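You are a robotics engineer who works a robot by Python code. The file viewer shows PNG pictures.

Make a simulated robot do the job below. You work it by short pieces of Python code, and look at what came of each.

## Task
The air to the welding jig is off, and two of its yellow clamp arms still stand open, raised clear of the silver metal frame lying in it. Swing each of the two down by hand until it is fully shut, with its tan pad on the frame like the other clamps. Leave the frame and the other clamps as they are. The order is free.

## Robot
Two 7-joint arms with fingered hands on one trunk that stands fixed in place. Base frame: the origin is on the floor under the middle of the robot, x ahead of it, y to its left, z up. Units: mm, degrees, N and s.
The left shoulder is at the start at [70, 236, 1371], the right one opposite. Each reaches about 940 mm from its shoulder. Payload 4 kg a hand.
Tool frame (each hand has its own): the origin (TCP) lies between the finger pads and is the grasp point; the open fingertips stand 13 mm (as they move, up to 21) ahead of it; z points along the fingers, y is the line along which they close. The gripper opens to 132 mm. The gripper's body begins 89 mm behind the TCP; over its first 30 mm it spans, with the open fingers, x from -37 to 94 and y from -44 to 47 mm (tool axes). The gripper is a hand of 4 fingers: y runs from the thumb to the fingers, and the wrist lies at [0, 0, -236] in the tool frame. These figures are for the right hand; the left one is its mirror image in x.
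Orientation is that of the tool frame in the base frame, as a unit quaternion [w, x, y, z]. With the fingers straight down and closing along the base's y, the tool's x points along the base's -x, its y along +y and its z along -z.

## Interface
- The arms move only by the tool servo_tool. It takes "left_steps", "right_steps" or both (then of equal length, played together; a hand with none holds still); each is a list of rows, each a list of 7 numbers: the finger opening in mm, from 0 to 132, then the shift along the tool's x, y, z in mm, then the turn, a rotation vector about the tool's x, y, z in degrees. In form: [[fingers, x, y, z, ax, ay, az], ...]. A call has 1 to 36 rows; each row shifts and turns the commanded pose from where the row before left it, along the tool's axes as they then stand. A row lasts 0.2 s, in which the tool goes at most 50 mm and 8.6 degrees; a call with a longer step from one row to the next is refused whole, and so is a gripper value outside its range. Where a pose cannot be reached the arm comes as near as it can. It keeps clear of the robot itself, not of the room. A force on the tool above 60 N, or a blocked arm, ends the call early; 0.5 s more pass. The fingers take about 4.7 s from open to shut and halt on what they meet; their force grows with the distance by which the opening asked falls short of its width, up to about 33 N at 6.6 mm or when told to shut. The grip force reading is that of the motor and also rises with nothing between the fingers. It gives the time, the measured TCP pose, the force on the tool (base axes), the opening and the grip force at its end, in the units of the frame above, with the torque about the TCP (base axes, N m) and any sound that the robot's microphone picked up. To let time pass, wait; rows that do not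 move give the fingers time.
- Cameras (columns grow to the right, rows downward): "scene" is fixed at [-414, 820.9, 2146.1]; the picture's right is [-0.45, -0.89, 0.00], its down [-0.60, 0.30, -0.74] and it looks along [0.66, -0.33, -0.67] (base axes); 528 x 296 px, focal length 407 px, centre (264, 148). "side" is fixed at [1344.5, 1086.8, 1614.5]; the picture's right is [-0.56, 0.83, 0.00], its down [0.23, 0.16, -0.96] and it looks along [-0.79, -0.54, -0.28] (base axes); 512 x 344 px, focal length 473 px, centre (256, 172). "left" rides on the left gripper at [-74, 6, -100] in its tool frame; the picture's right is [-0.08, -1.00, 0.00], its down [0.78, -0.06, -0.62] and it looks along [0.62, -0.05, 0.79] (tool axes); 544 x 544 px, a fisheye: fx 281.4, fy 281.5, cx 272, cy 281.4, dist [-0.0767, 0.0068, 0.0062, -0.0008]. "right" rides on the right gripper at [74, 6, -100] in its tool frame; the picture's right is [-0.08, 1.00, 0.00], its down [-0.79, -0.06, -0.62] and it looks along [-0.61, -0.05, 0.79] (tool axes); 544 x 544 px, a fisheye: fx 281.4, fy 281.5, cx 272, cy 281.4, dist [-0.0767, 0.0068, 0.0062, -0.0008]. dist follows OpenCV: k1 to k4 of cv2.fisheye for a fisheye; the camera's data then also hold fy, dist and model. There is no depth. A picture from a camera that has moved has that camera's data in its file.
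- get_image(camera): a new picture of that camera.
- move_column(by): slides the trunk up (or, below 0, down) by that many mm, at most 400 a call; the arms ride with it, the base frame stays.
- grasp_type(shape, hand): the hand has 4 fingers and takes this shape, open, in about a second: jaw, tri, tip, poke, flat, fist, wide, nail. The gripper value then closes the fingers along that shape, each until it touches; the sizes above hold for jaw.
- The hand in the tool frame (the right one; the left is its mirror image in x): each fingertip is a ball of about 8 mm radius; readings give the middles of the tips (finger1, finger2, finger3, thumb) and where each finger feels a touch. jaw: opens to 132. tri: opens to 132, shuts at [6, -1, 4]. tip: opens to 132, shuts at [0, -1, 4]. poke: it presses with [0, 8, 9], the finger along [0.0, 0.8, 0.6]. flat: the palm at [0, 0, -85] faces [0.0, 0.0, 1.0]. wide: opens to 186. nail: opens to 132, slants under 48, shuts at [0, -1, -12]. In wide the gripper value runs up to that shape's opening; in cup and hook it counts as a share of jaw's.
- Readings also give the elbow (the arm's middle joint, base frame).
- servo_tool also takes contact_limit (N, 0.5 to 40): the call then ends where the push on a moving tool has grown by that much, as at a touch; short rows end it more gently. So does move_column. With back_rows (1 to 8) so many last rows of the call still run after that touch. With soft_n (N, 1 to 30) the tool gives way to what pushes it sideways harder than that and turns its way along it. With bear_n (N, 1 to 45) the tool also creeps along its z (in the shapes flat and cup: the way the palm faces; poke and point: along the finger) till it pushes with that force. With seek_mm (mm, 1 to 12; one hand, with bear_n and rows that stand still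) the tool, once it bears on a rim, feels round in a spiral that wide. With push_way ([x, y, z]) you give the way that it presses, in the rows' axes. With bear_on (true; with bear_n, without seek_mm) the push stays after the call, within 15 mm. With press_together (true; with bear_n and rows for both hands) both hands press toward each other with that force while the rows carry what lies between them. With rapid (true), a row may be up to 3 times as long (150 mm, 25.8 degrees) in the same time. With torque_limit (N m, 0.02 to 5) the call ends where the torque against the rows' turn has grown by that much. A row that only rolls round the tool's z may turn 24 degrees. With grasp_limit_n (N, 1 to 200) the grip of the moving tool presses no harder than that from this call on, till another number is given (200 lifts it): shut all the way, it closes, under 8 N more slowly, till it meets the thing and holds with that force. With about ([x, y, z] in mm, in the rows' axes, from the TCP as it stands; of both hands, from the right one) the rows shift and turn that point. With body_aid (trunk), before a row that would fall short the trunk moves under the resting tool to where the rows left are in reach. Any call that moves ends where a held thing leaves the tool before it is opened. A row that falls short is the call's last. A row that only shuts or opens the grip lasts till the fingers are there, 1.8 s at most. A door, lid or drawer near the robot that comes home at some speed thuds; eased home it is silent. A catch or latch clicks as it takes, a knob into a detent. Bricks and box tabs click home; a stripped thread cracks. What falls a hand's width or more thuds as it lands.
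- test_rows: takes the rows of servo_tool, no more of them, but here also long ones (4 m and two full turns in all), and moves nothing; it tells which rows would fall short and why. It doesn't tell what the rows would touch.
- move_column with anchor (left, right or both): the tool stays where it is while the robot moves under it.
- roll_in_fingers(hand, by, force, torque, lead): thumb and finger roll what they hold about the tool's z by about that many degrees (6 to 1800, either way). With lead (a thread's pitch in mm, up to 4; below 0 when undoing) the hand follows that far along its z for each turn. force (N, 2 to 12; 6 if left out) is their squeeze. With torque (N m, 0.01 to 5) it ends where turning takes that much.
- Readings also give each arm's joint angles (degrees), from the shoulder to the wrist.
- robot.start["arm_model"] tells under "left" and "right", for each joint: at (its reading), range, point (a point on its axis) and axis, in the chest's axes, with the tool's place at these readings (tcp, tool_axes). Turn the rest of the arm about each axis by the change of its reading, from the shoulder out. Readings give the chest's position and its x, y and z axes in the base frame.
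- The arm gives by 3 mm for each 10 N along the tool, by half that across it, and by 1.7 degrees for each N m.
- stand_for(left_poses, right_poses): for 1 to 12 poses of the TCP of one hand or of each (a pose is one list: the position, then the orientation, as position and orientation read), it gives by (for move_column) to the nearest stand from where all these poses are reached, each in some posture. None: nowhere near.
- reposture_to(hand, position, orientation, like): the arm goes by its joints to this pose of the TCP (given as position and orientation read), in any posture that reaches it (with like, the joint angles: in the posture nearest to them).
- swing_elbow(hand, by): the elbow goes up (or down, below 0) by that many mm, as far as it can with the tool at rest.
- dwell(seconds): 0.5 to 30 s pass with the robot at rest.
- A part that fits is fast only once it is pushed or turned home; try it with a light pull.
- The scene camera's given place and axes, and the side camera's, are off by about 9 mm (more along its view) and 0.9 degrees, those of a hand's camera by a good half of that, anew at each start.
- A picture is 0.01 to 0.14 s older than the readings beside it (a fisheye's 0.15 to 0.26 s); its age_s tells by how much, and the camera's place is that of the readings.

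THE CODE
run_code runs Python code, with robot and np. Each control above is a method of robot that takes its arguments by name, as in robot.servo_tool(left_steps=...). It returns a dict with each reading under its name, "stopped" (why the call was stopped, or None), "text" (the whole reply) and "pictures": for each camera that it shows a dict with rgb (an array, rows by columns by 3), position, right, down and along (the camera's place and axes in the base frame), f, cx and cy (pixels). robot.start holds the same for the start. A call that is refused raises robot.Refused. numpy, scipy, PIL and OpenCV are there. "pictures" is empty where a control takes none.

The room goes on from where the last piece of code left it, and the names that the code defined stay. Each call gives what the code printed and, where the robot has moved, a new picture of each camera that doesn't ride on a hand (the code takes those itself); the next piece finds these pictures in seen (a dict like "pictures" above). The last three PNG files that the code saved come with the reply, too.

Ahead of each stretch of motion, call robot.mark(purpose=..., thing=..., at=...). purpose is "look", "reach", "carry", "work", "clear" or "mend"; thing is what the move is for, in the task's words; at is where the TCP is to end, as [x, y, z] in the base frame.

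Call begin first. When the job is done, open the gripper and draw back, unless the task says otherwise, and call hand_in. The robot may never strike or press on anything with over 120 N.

Request:
begin()

```text
The code runs in /workdir/runs/start0.
clock: 0.0
left_position: [217.6, 256.1, 1488.9]
left_orientation: [0.0, 0.0, 1.0, -0.002]
left_ft_force: [0.3, -0.6, 0.4]
left_moment: [0.01, -0.01, 0.0]
left_gripper_width: 131.6
left_gripper_force: 0.1
left_shape: jaw
left_fingertips: [[-23.4, 74.6, 5.1], [-0.3, 73.1, 4.8], [23.2, 74.0, 5.2], [-0.3, -76.3, 4.5]]
left_joint angles: [24.4, 146.2, 10.3, 119.9, 83.1, 115.1, 17.8]
left_elbow: [-23.1, 422.6, 1648.8]
right_position: [333.5, 47.9, 1515.4]
right_orientation: [-0.002, 0.001, 1.0, 0.0]
right_ft_force: [0.8, -0.1, -0.7]
right_moment: [0.01, -0.03, 0.0]
right_gripper_width: 131.7
right_gripper_force: 0.1
right_shape: jaw
right_fingertips: [[23.3, 74.2, 5.5], [-0.3, 74.5, 5.5], [-23.4, 74.0, 5.5], [0.0, -75.2, 3.7]]
right_joint angles: [153.8, 3.8, -116.3, 78.0, 83.7, 115.1, -126.0]
right_elbow: [236.8, -229.3, 1674.2]
trunk travel left (down, up): [-850.0, 90.0]
chest position: [2.1, 1.7, 1370.9]
chest axes: [[1.0, 0.0, -0.0017], [0.0, 1.0, -0.0012], [0.0017, 0.0012, 1.0]]
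at 0 s; pictures: scene, side
```

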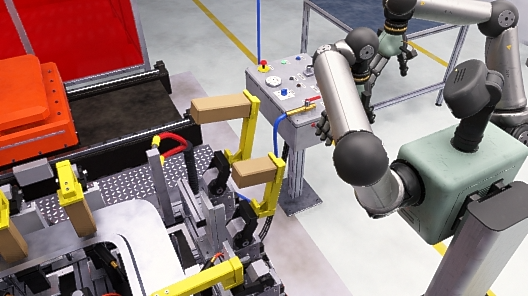

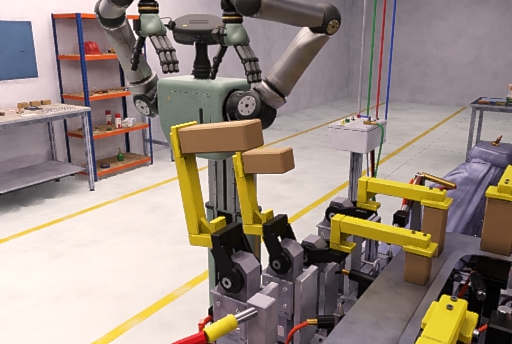

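```python
from PIL import Image
import cv2, json
S=robot.start
print(S.keys())
print(S['arm_model'])
P={}
for c in ['scene','side','left','right']:
    r=robot.get_image(camera=c)
    P[c]=r['pictures'][c]
    print(c,{k:v for k,v in P[c].items() if k!='rgb'})
def up(p,name,s=3,box=None):
    im=Image.fromarray(p['rgb'])
    if box: im=im.crop(box)
    im=im.resize((im.width*s,im.height*s),Image.BICUBIC); im.save(name)
up(P['scene'],'scene.png');up(P['side'],'side.png')
Image.fromarray(np.hstack([P['left']['rgb'],P['right']['rgb']])).resize((1632,816),Image.BICUBIC).save('hands.png')
```

```text
dict_keys(['stopped', 'text', 'clock', 'left_position', 'left_orientation', 'left_ft_force', 'left_moment', 'left_gripper_width', 'left_gripper_force', 'left_shape', 'left_fingertips', 'left_joint angles', 'left_elbow', 'right_position', 'right_orientation', 'right_ft_force', 'right_moment', 'right_gripper_width', 'right_gripper_force', 'right_shape', 'right_fingertips', 'right_joint angles', 'right_elbow', 'trunk travel left (down, up)', 'chest position', 'chest axes', 'pictures', 'arm_model'])
{'left': {'at': [24.43, 146.21, 10.32, 119.94, 83.1, 115.1, 17.79], 'range': [[-66.0, 170.0], [-23.0, 147.0], [-147.0, 147.0], [2.0, 144.0], [-84.0, 84.0], [-115.0, 115.0], [-172.0, 172.0]], 'point': [[67.7, 160.6, 0.6], [67.7, 233.8, 0.7], [31.7, 291.7, 79.5], [-25.4, 422.0, 279.2], [234.1, 320.8, 322.9], [212.3, 253.2, 356.3], [212.5, 253.1, 301.3]], 'axis': [[0.0, -1.0, -0.0012], [0.9098, -0.0005, 0.4151], [0.345, -0.5552, -0.7568], [0.39, 0.8182, -0.4224], [-0.1272, -0.4065, -0.9048], [0.9522, -0.3055, 0.0033], [-0.0026, 0.0029, 1.0]], 'slides': [False, False, False, False, False, False, False], 'tcp': [212.9, 252.5, 120.0], 'tool_axes': [[-1.0, 0.0, -0.0026], [0.0, 1.0, -0.0029], [0.0026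, -0.0029, -1.0]]}, 'right': {'at': [153.8, 3.76, -116.26, 78.04, 83.73, 115.11, -126.04], 'range': [[-66.0, 170.0], [-23.0, 147.0], [-147.0, 147.0], [2.0, 144.0], [-84.0, 84.0], [-115.0, 115.0], [-172.0, 172.0]], 'point': [[67.7, -164.0, 0.2], [67.7, -237.2, 0.1], [113.4, -244.2, 93.5], [233.5, -232.3, 306.9], [385.7, 1.3, 348.8], [328.2, 43.1, 382.0], [328.2, 43.2, 327.0]], 'axis': [[0.0, -1.0, -0.0012], [0.898, 0.0005, -0.44], [0.4391, -0.0666, 0.896], [-0.7926, 0.4409, 0.4212], [0.3419, -0.2507, 0.9057], [-0.5885, -0.8085, -0.0016], [0.0013, 0.001, -1.0]], 'slides': [False, False, False, False, False, False, False], 'tcp': [328.5, 43.4, 145.7], 'tool_axes': [[-1.0, 0.0002, -0.0013], [0.0002, 1.0, 0.001], [0.0013, 0.001, -1.0]]}}
scene {'position': array([-414. ,  820.9, 2146.1]), 'right': array([-0.4466, -0.8947,  0.    ]), 'down': array([-0.6006,  0.2998, -0.7412]), 'along': array([ 0.6632, -0.331 , -0.6713]), 'f': 406.6, 'cx': 264.0, 'cy': 148.0, 'age_s': 0.053}
side {'position': array([1344.5, 1086.8, 1614.5]), 'right': array([-0.5606,  0.8281,  0.    ]), 'down': array([ 0.2349,  0.159 , -0.9589]), 'along': array([-0.7941, -0.5376, -0.2837]), 'f': 472.6, 'cx': 256.0, 'cy': 172.0, 'age_s': 0.043}
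left {'position': array([ 293. ,  262.2, 1589.4]), 'right': array([ 0.0795, -0.9968,  0.005 ]), 'down': array([-0.7842, -0.0594,  0.6176]), 'along': array([-0.6154, -0.053 , -0.7865]), 'f': 281.4, 'cx': 272.0, 'cy': 281.4, 'fy': 281.5, 'dist': array([-0.0767,  0.0068,  0.0062, -0.0008]), 'model': 'fisheye', 'age_s': 0.222}
right {'position': array([ 259.6,   54.6, 1614.4]), 'right': array([ 0.078 ,  0.997 , -0.0012]), 'down': array([ 0.7853, -0.0607,  0.6161]), 'along': array([ 0.6142, -0.0489, -0.7876]), 'f': 281.4, 'cx': 272.0, 'cy': 281.4, 'fy': 281.5, 'dist': array([-0.0767,  0.0068,  0.0062, -0.0008]), 'model': 'fisheye', 'age_s': 0.22}
at 0 s; pictures: scene.png, side.png, hands.png
```

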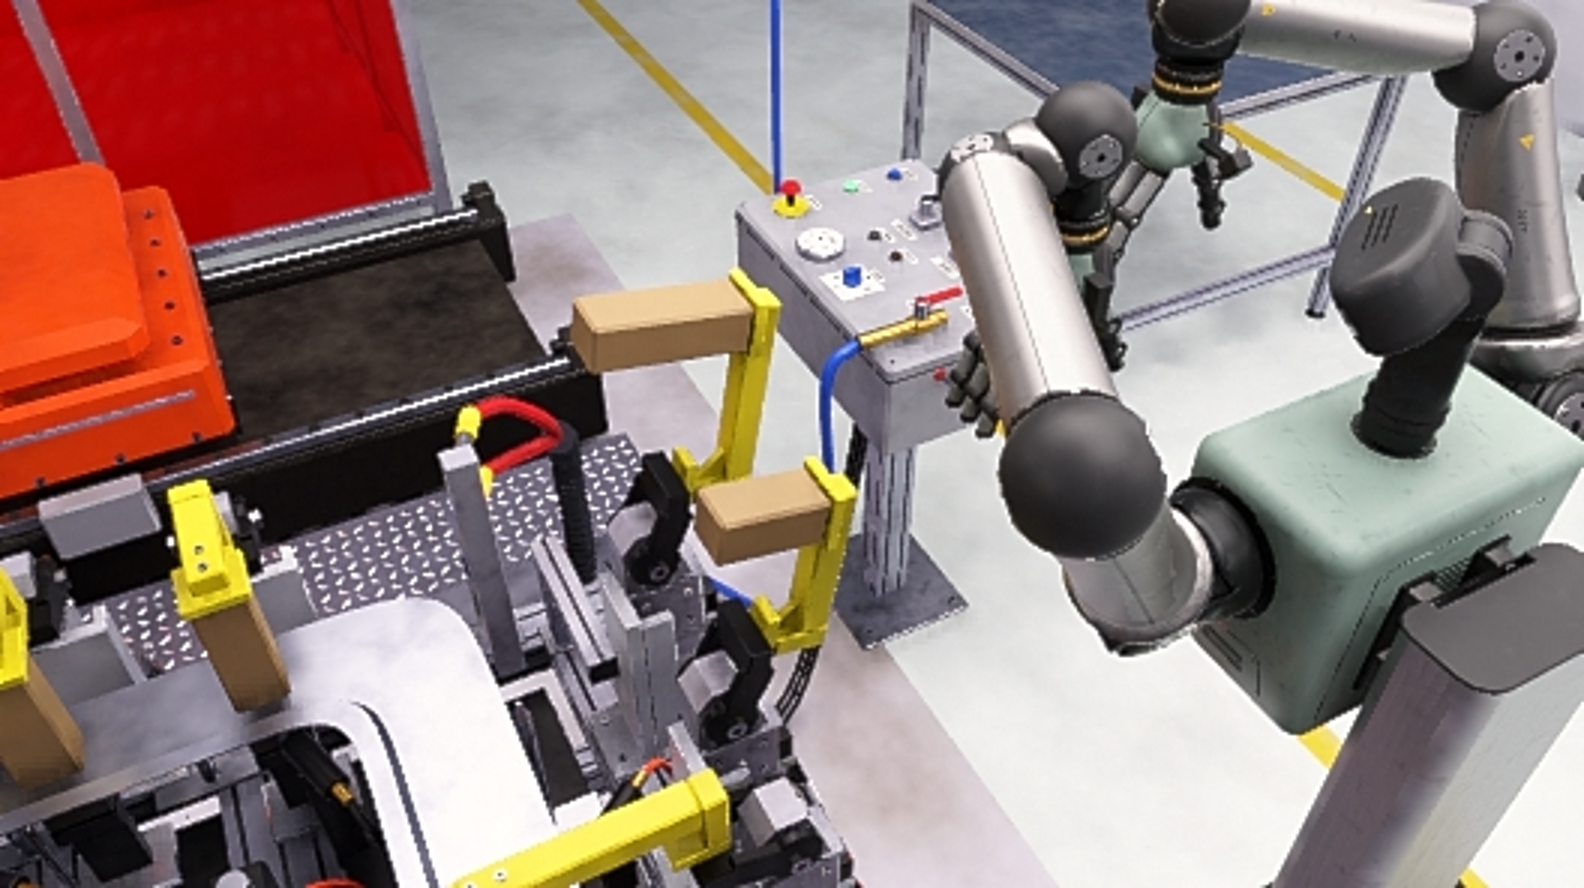

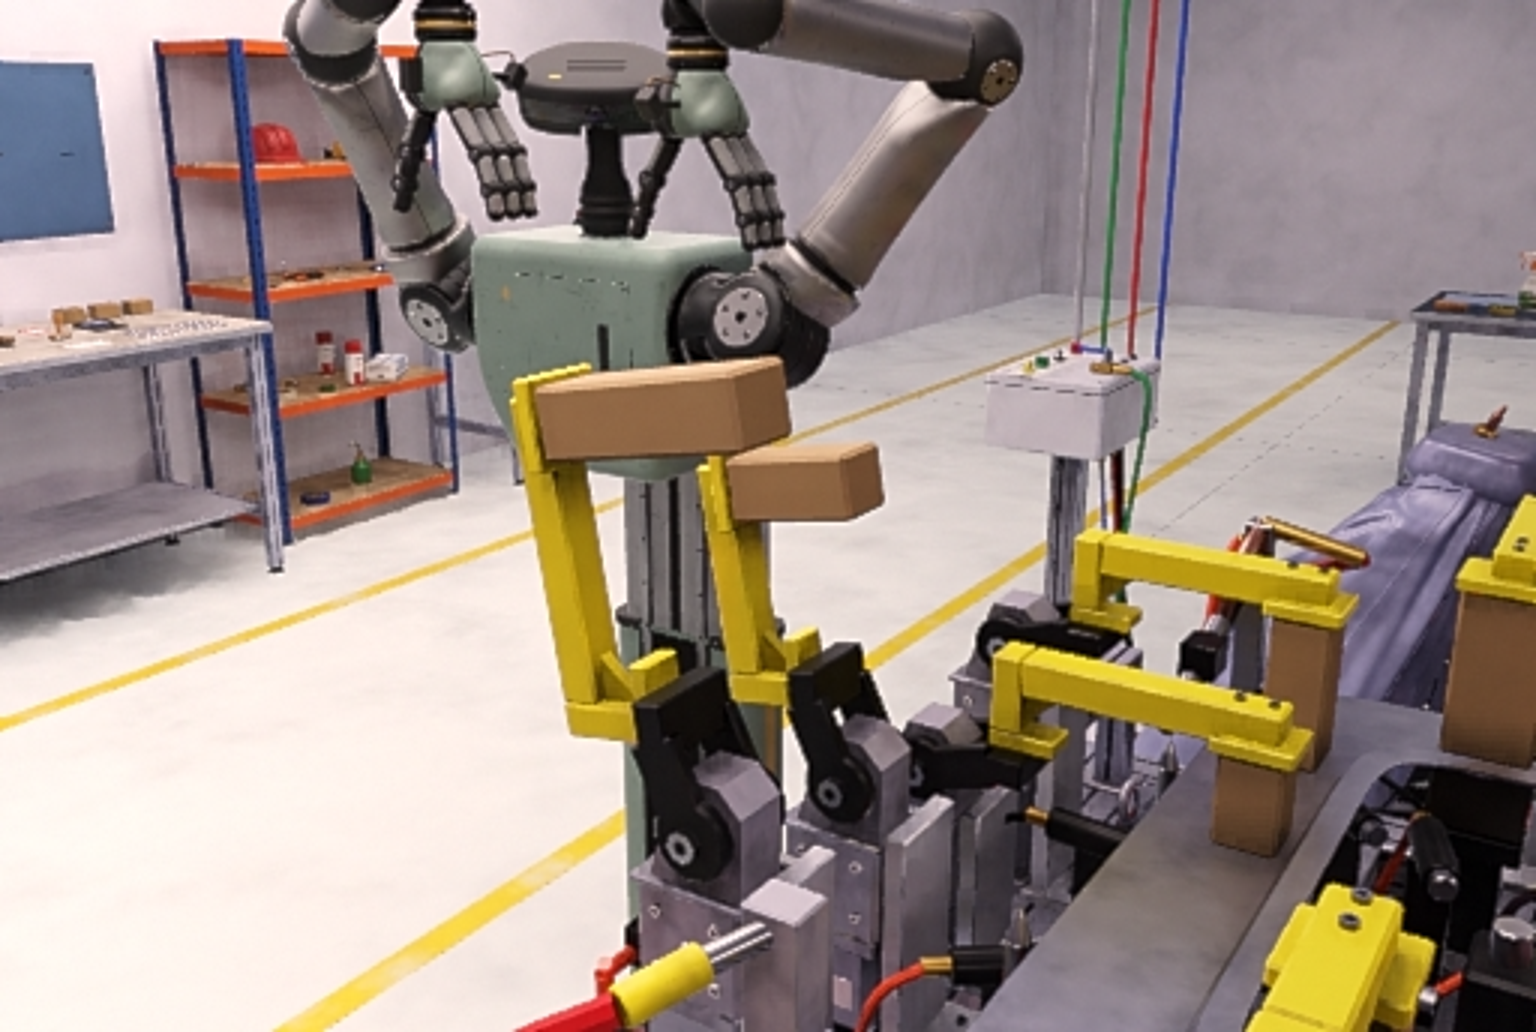

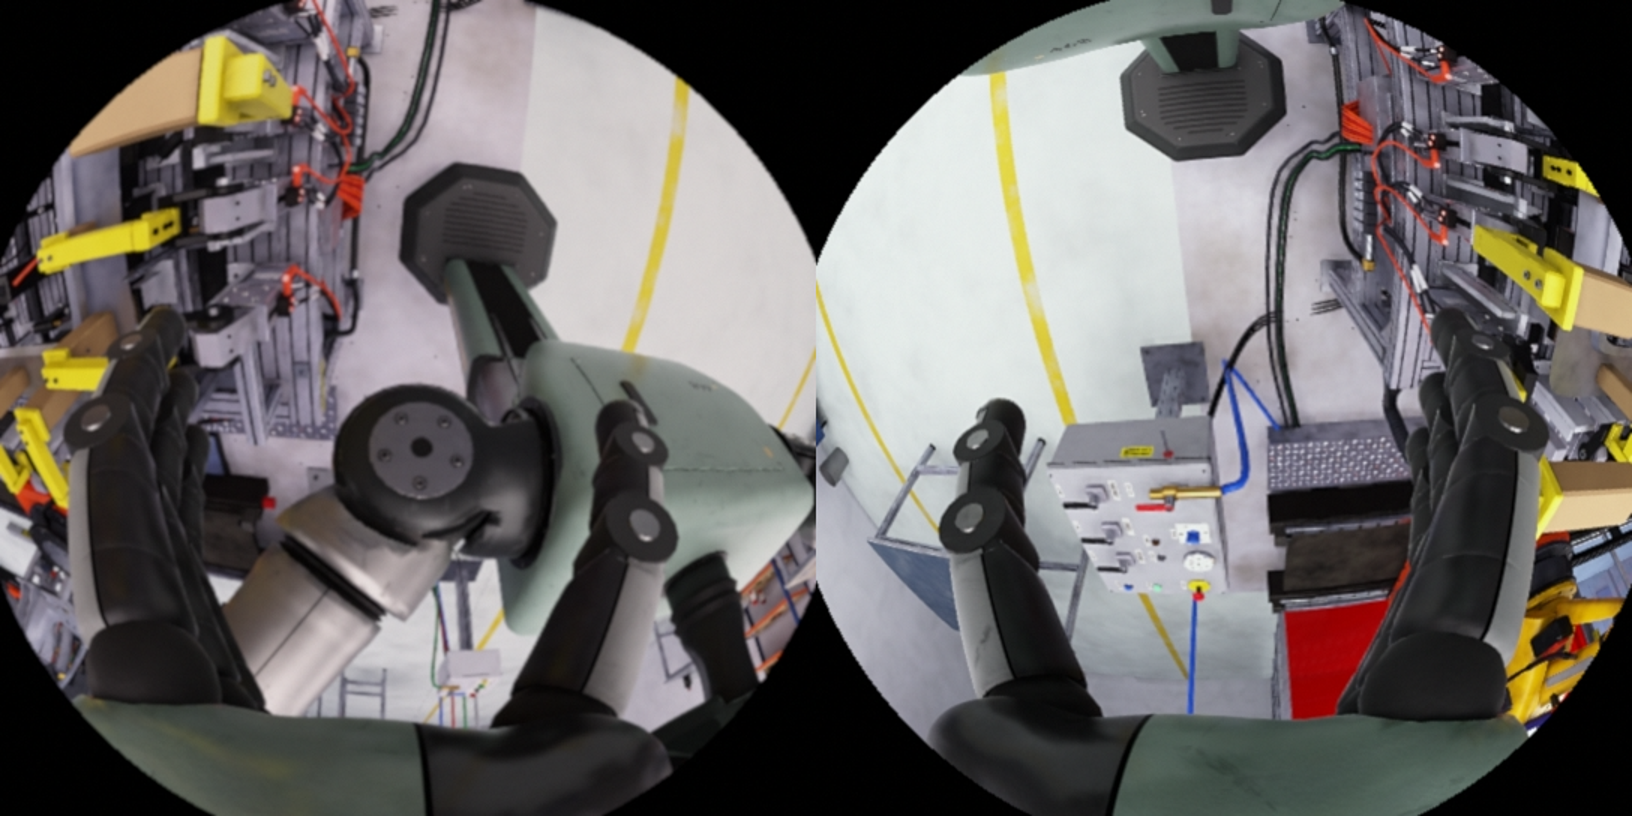

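```python
from PIL import ImageDraw
def avg(c,n=6):
    ims=[]
    for i in range(n):
        p=robot.get_image(camera=c)['pictures'][c]; ims.append(p['rgb'].astype(float))
    p=dict(p); p['rgb']=np.mean(ims,0).round().astype(np.uint8); return p
for c in P: P[c]=avg(c)
P0=dict(P)
def zoom(p,name,box,s=8,step=10,pts=None):
    im=Image.fromarray(p['rgb']).crop(box)
    im=im.resize((im.width*s,im.height*s),Image.BICUBIC)
    d=ImageDraw.Draw(im)
    for u in range((box[0]//step+1)*step,box[2],step):
        x=(u-box[0])*s; d.line([(x,0),(x,8)],fill=(0,255,255)); d.text((x+2,8),str(u),fill=(0,255,255))
    for v in range((box[1]//step+1)*step,box[3],step):
        y=(v-box[1])*s; d.line([(0,y),(8,y)],fill=(0,255,255)); d.text((10,y-4),str(v),fill=(0,255,255))
    if pts is not None:
        for q in pts:
            x=(q[0]-box[0])*s;y=(q[1]-box[1])*s; d.ellipse([x-3,y-3,x+3,y+3],outline=(0,255,0))
    im.save(name)
zoom(P['scene'],'a.png',(170,80,310,280),7)
zoom(P['side'],'b.png',(160,110,320,310),7)
```

```text
at 0 s; pictures: a.png, b.png
```

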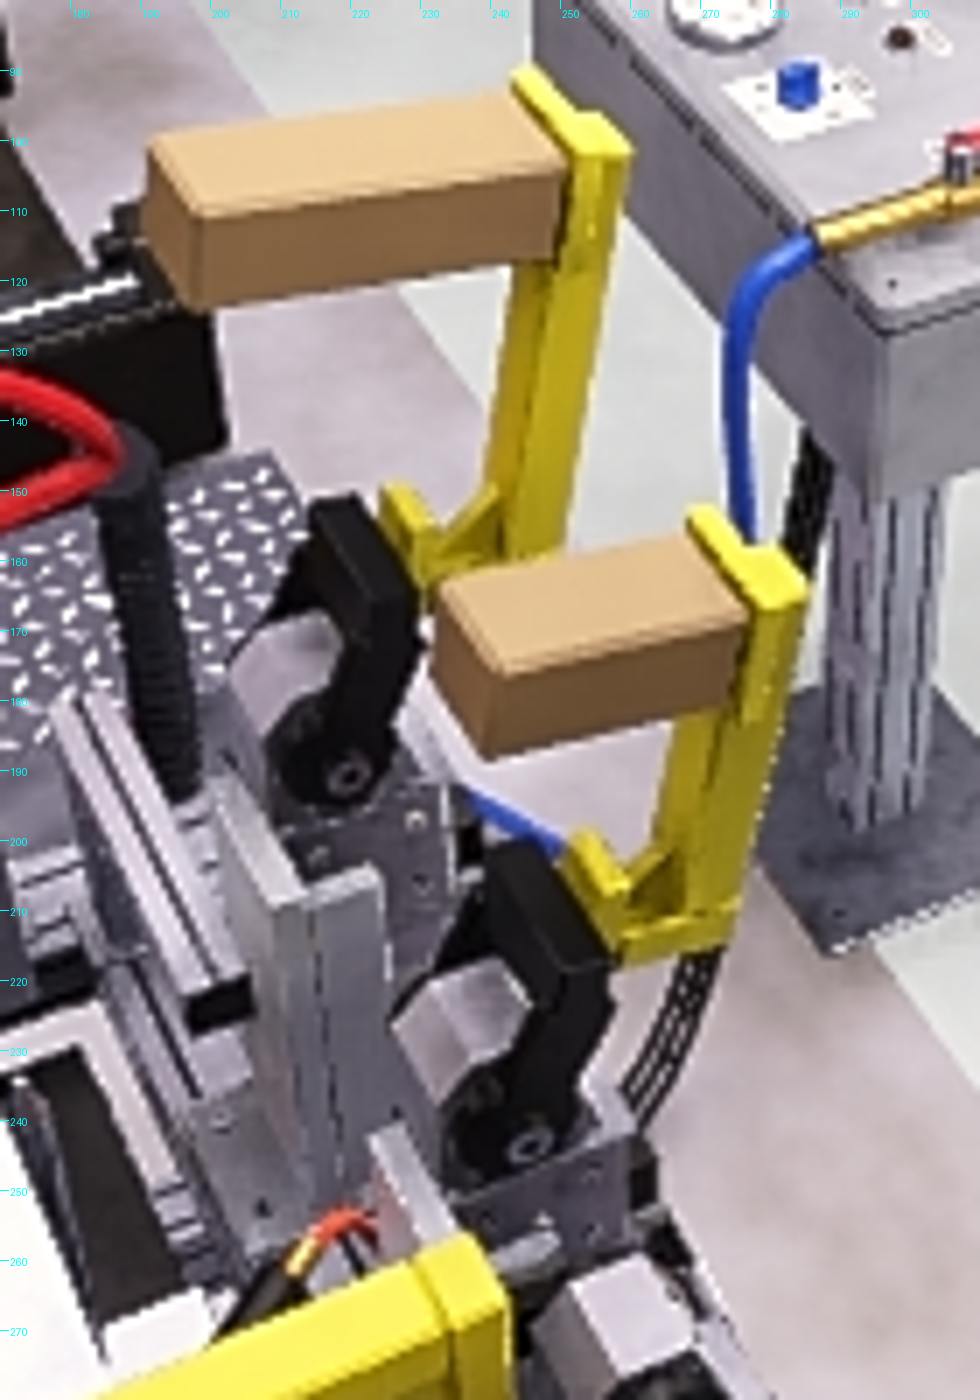

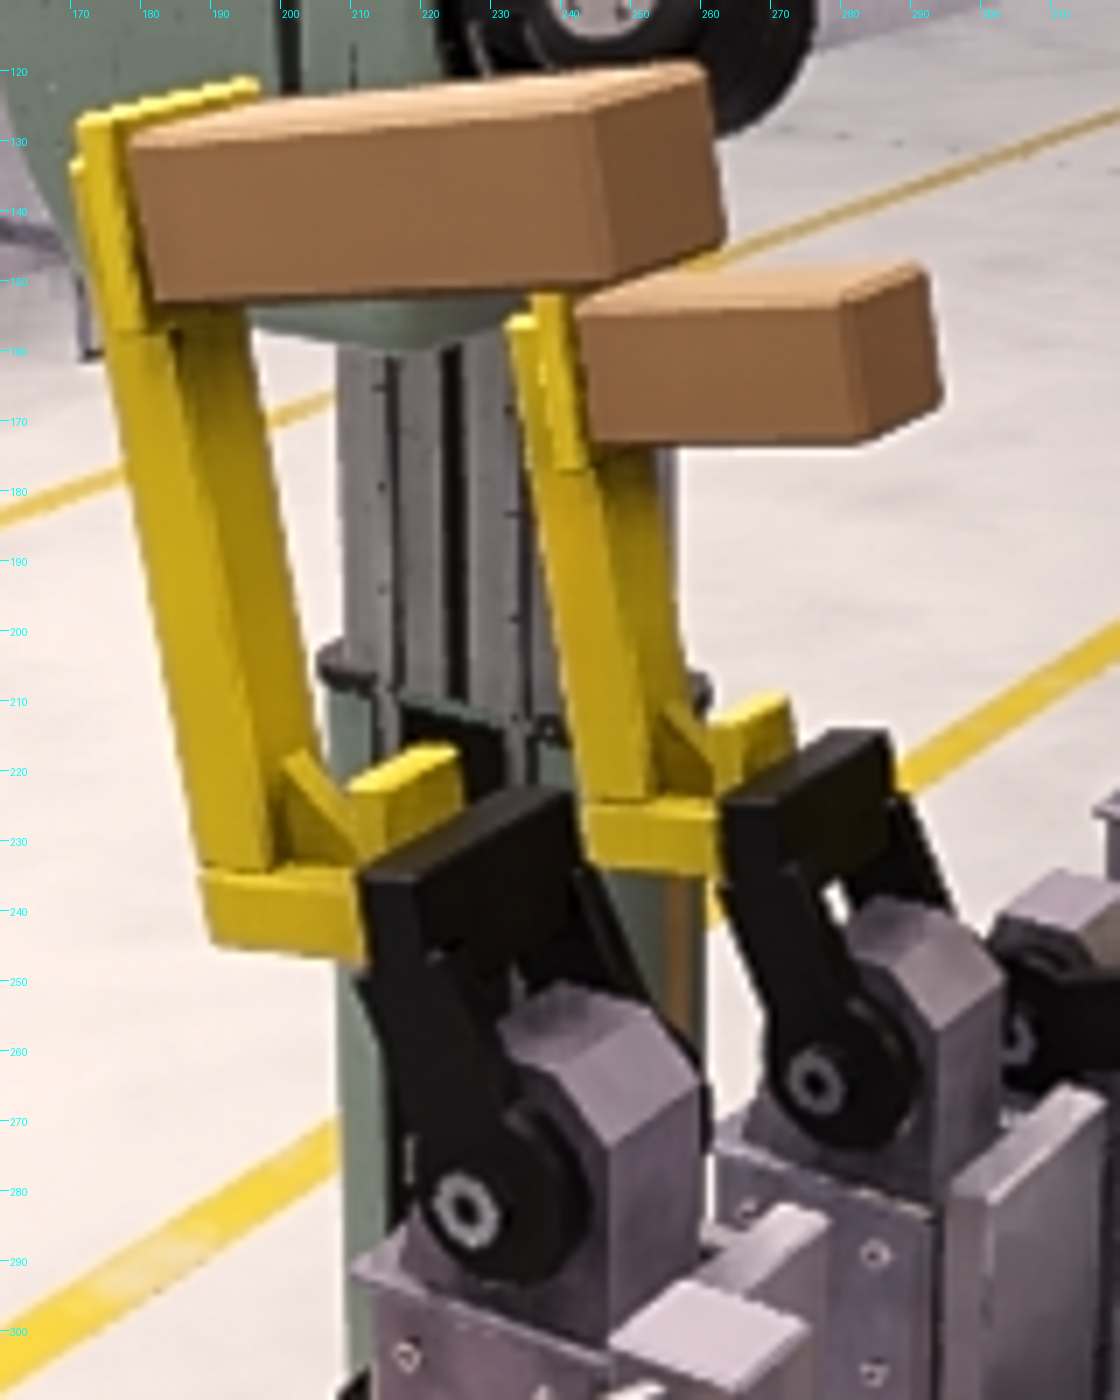

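```python
def ray(p,u,v):
    if p.get('model')=='fisheye':
        K=np.array([[p['f'],0,p['cx']],[0,p['fy'],p['cy']],[0,0,1.]])
        xd=(u-p['cx'])/p['f']; yd=(v-p['cy'])/p['fy']; td=np.hypot(xd,yd); k=p['dist']; t=td
        for i in range(50): t=td/(1+k[0]*t**2+k[1]*t**4+k[2]*t**6+k[3]*t**8)
        d=np.sin(t)*(xd*p['right']+yd*p['down'])/max(td,1e-9)+np.cos(t)*p['along']
    else:
        d=(u-p['cx'])/p['f']*p['right']+(v-p['cy'])/p['f']*p['down']+p['along']
    return np.array(p['position']),d/np.linalg.norm(d)
def proj(p,X):
    X=np.atleast_2d(X)-p['position']; x=X@p['right'];y=X@p['down'];z=X@p['along']
    if p.get('model')=='fisheye':
        r=np.hypot(x,y);t=np.arctan2(r,z);k=p['dist'];td=t*(1+k[0]*t**2+k[1]*t**4+k[2]*t**6+k[3]*t**8)
        return np.c_[p['cx']+p['f']*td*x/r,p['cy']+p['fy']*td*y/r]
    return np.c_[p['cx']+p['f']*x/z,p['cy']+p['f']*y/z]
def tri(*rs):
    A=np.zeros((3,3));b=np.zeros(3)
    for o,d in rs:
        M=np.eye(3)-np.outer(d,d);A+=M;b+=M@o
    X=np.linalg.solve(A,b)
    return X.round(1),[round(float(np.linalg.norm(np.cross(X-o,d))),1) for o,d in rs]
sa=lambda x,y:(170+x/7,80+y/7); sb=lambda x,y:(160+x/7,110+y/7)
pairs={'A top+x':((148,143),(590,108)),'A top-x':((197,217),(703,62)),'A bot-x':((195,310),(727,242)),'A bot+x':((145,232),(612,287)),
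'A root top +x':((512,92),(128,143)),'A plate+x':((523,65),(95,118)),'A foot +x':((392,487),(368,788)),
'B top+x':((437,582),(840,302)),'B top-x':((497,675),(922,260)),'B bot-x':((490,760),(945,400)),'B bot+x':((433,665),(860,445)),'B root top +x':((688,535),(578,310)),'B foot +x':((578,835),(728,722)),
'A blk +x':((335,497),(388,875)),'A blk -x':((395,595),(550,792)),'B blk +x':((512,845),(748,800)),'B blk -x':((585,963),(865,733))}
for k,(a,b) in pairs.items():
    print(k,tri(ray(P['scene'],*sa(*a)),ray(P['side'],*sb(*b))))
zoom(P['left'],'a.png',(0,0,250,300),5)
zoom(P['right'],'b.png',(380,80,544,400),5)
zoom(P['side'],'c.png',(290,150,512,344),6)
```

```text
A top+x (array([ 593.7,  559.9, 1431.4]), [10.5, 10.5])
A top-x (array([ 531.6,  558.4, 1434.3]), [12.0, 12.0])
A bot-x (array([ 532.5,  565.7, 1383. ]), [9.3, 9.3])
A bot+x (array([ 595.3,  567.2, 1382.4]), [8.9, 8.9])
A root top +x (array([ 599.2,  386.5, 1401.9]), [10.4, 10.4])
A plate+x (array([ 605.2,  378.2, 1410.2]), [9.9, 9.9])
A foot +x (array([ 582.7,  464.4, 1199.6]), [11.2, 11.2])
B top+x (array([ 386. ,  517.9, 1327. ]), [9.9, 9.9])
B top-x (array([ 325.1,  516.9, 1329.2]), [11.2, 11.2])
B bot-x (array([ 323.9,  524.3, 1279.5]), [8.0, 8.0])
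B bot+x (array([ 385.2,  524.2, 1277.9]), [7.3, 7.3])
B root top +x (array([ 383.8,  403.1, 1307.1]), [9.2, 9.2])
B foot +x (array([ 371.1,  463.3, 1154.3]), [10.1, 10.1])
A blk +x (array([ 603.8,  488.1, 1183.9]), [10.1, 10.1])
A blk -x (array([ 522.5,  490. , 1185.3]), [8.6, 8.6])
B blk +x (array([ 393.3,  486.9, 1136.2]), [10.2, 10.2])
B blk -x (array([ 313.9,  487.9, 1137.7]), [8.7, 8.7])
at 0 s; pictures: a.png, b.png, c.png
```

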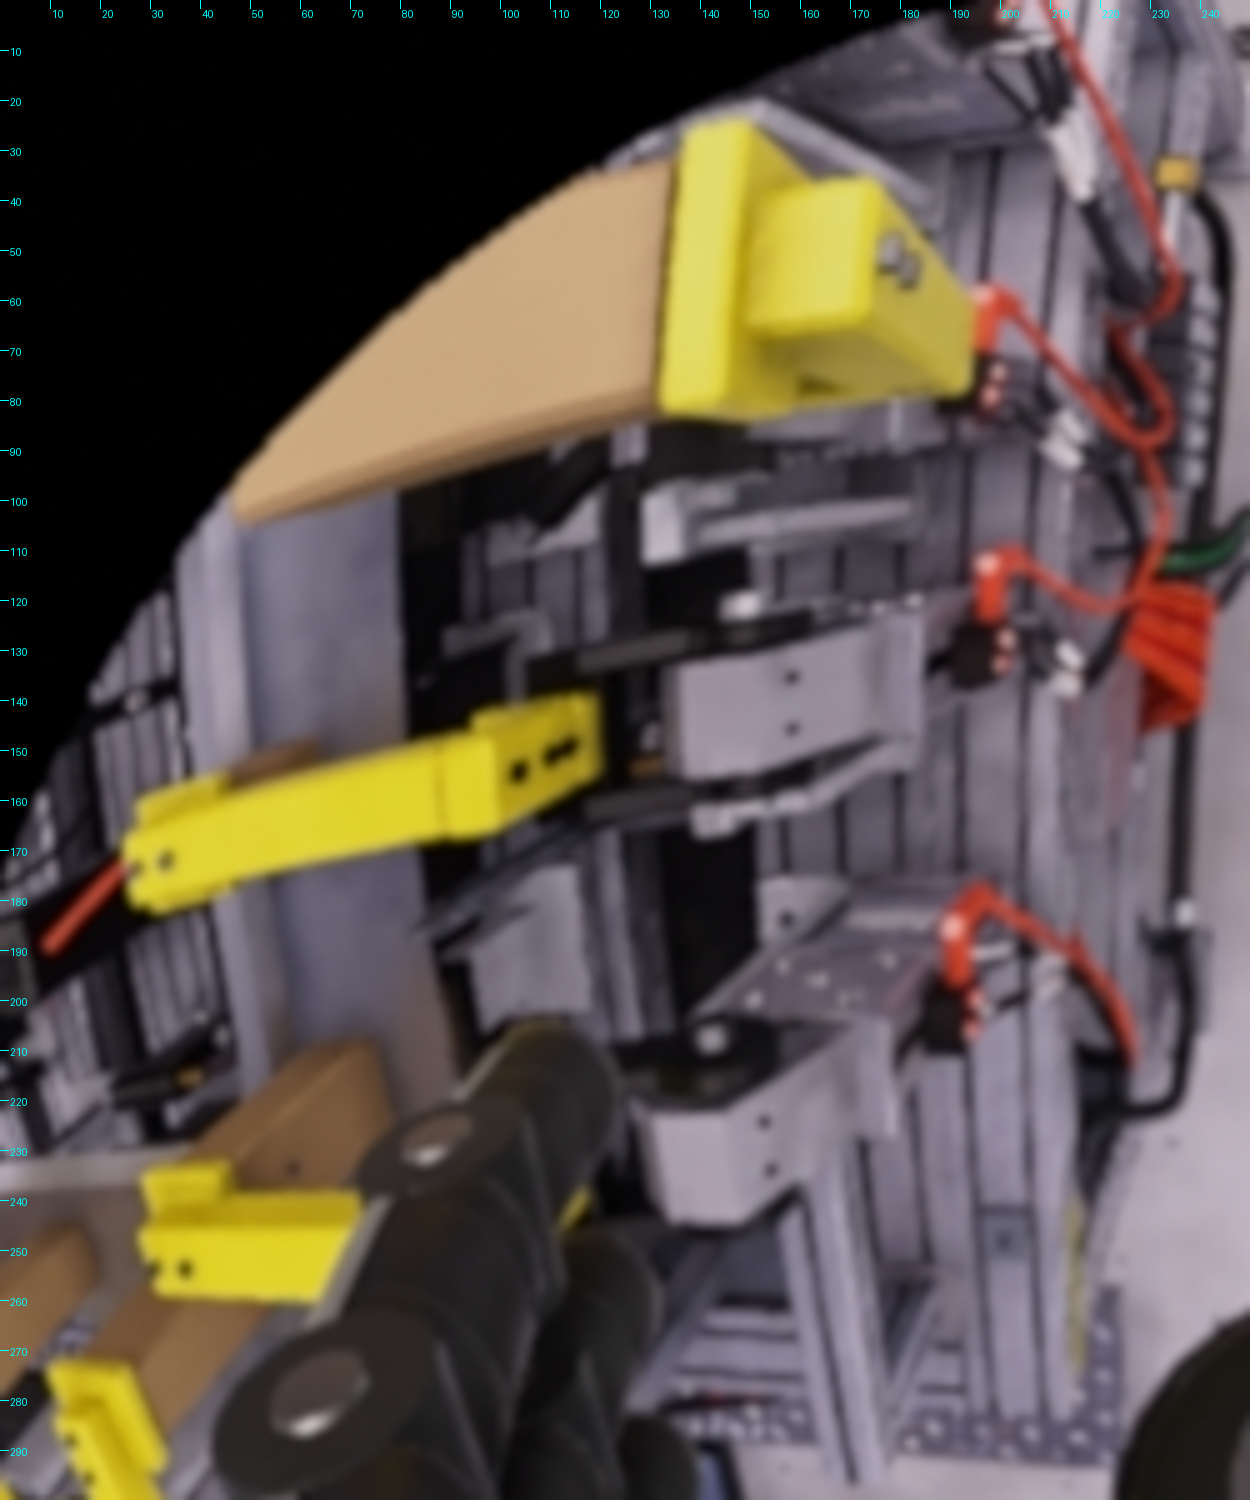

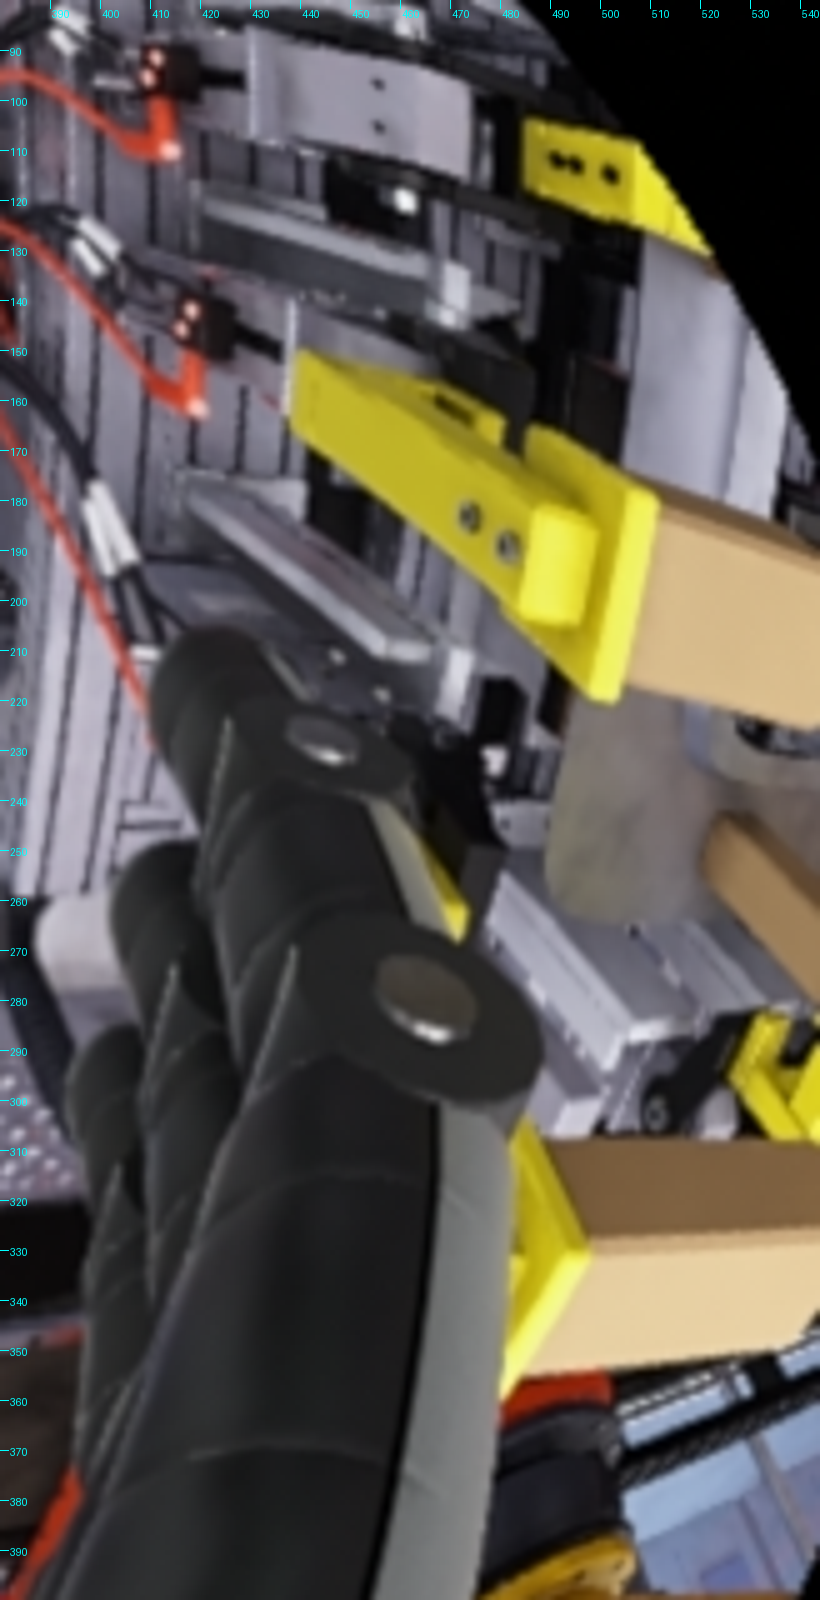

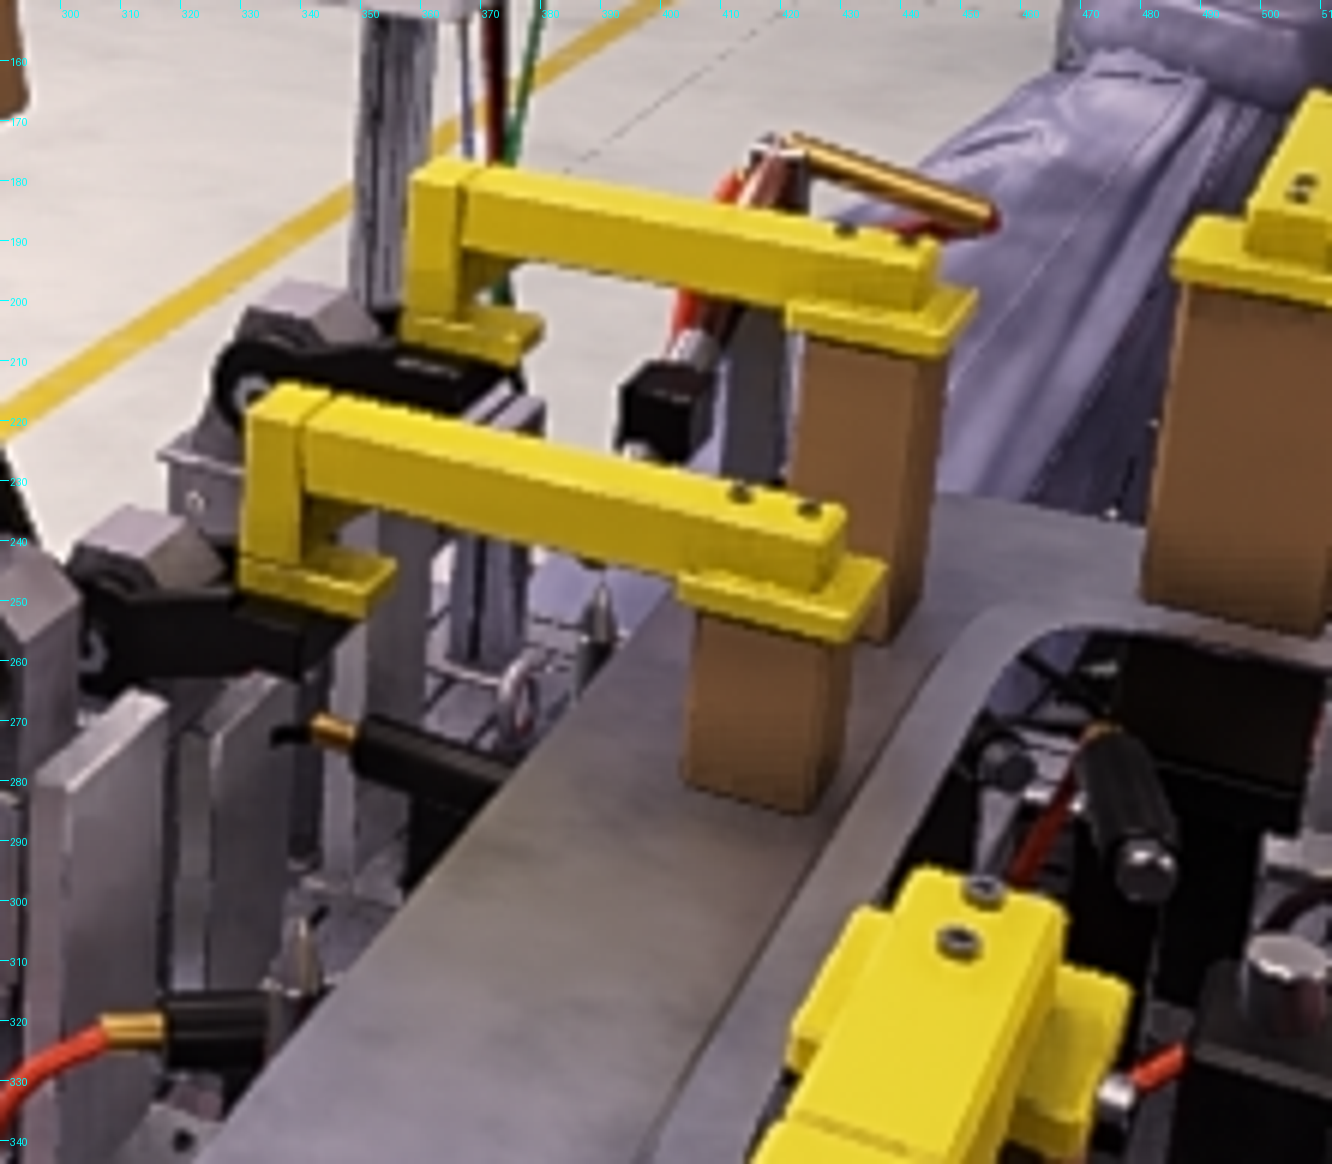

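```python
from scipy.spatial.transform import Rotation as Ro
def Rq(q): return Ro.from_quat([q[1],q[2],q[3],q[0]]).as_matrix()
def qR(R):
    q=Ro.from_matrix(R).as_quat(); return [float(q[3]),float(q[0]),float(q[1]),float(q[2])]
tips={h:np.array(S[h+'_position'])+np.array(S[h+'_fingertips'])@Rq(S[h+'_orientation']).T for h in ['left','right']}
T=np.vstack([tips['left'],tips['right']]);print(T)
print(proj(P['side'],T),proj(P['scene'],T))
zoom(P['side'],'a.png',(120,20,280,125),9,pts=proj(P['side'],T))
zoom(P['scene'],'b.png',(300,40,430,160),9,pts=proj(P['scene'],T))
zoom(P['scene'],'c.png',(0,140,290,296),5)
```

```text
[[ 241.          330.67900328 1483.50164199]
 [ 217.9         329.18021528 1483.80763957]
 [ 194.4         330.07860809 1483.40404278]
 [ 217.9         179.78261047 1484.70523478]
 [ 310.32663237  122.14647337 1509.99294674]
 [ 333.92699637  122.399273   1509.89854601]
 [ 357.02576537  121.85307423 1509.80614847]
 [ 333.33480083  -27.2998348  1511.7003304 ]]
[[253.30689063  81.12052838]
 [257.47779965  80.31148927]
 [262.30403018  79.80963421]
 [216.19256553  77.28676358]
 [180.39965269  69.81936005]
 [174.78834868  70.3788149 ]
 [168.93727162  70.92931575]
 [138.52395609  67.61373124]] [[321.03063188 128.77475907]
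 [326.48353585 133.72126353]
 [331.34686776 139.40676751]
 [374.18869184 117.18195437]
 [371.72773141  86.21285073]
 [366.47660002  82.10805251]
 [361.69789021  78.12972249]
 [407.77574124  69.22637053]]
at 0 s; pictures: a.png, b.png, c.png
```

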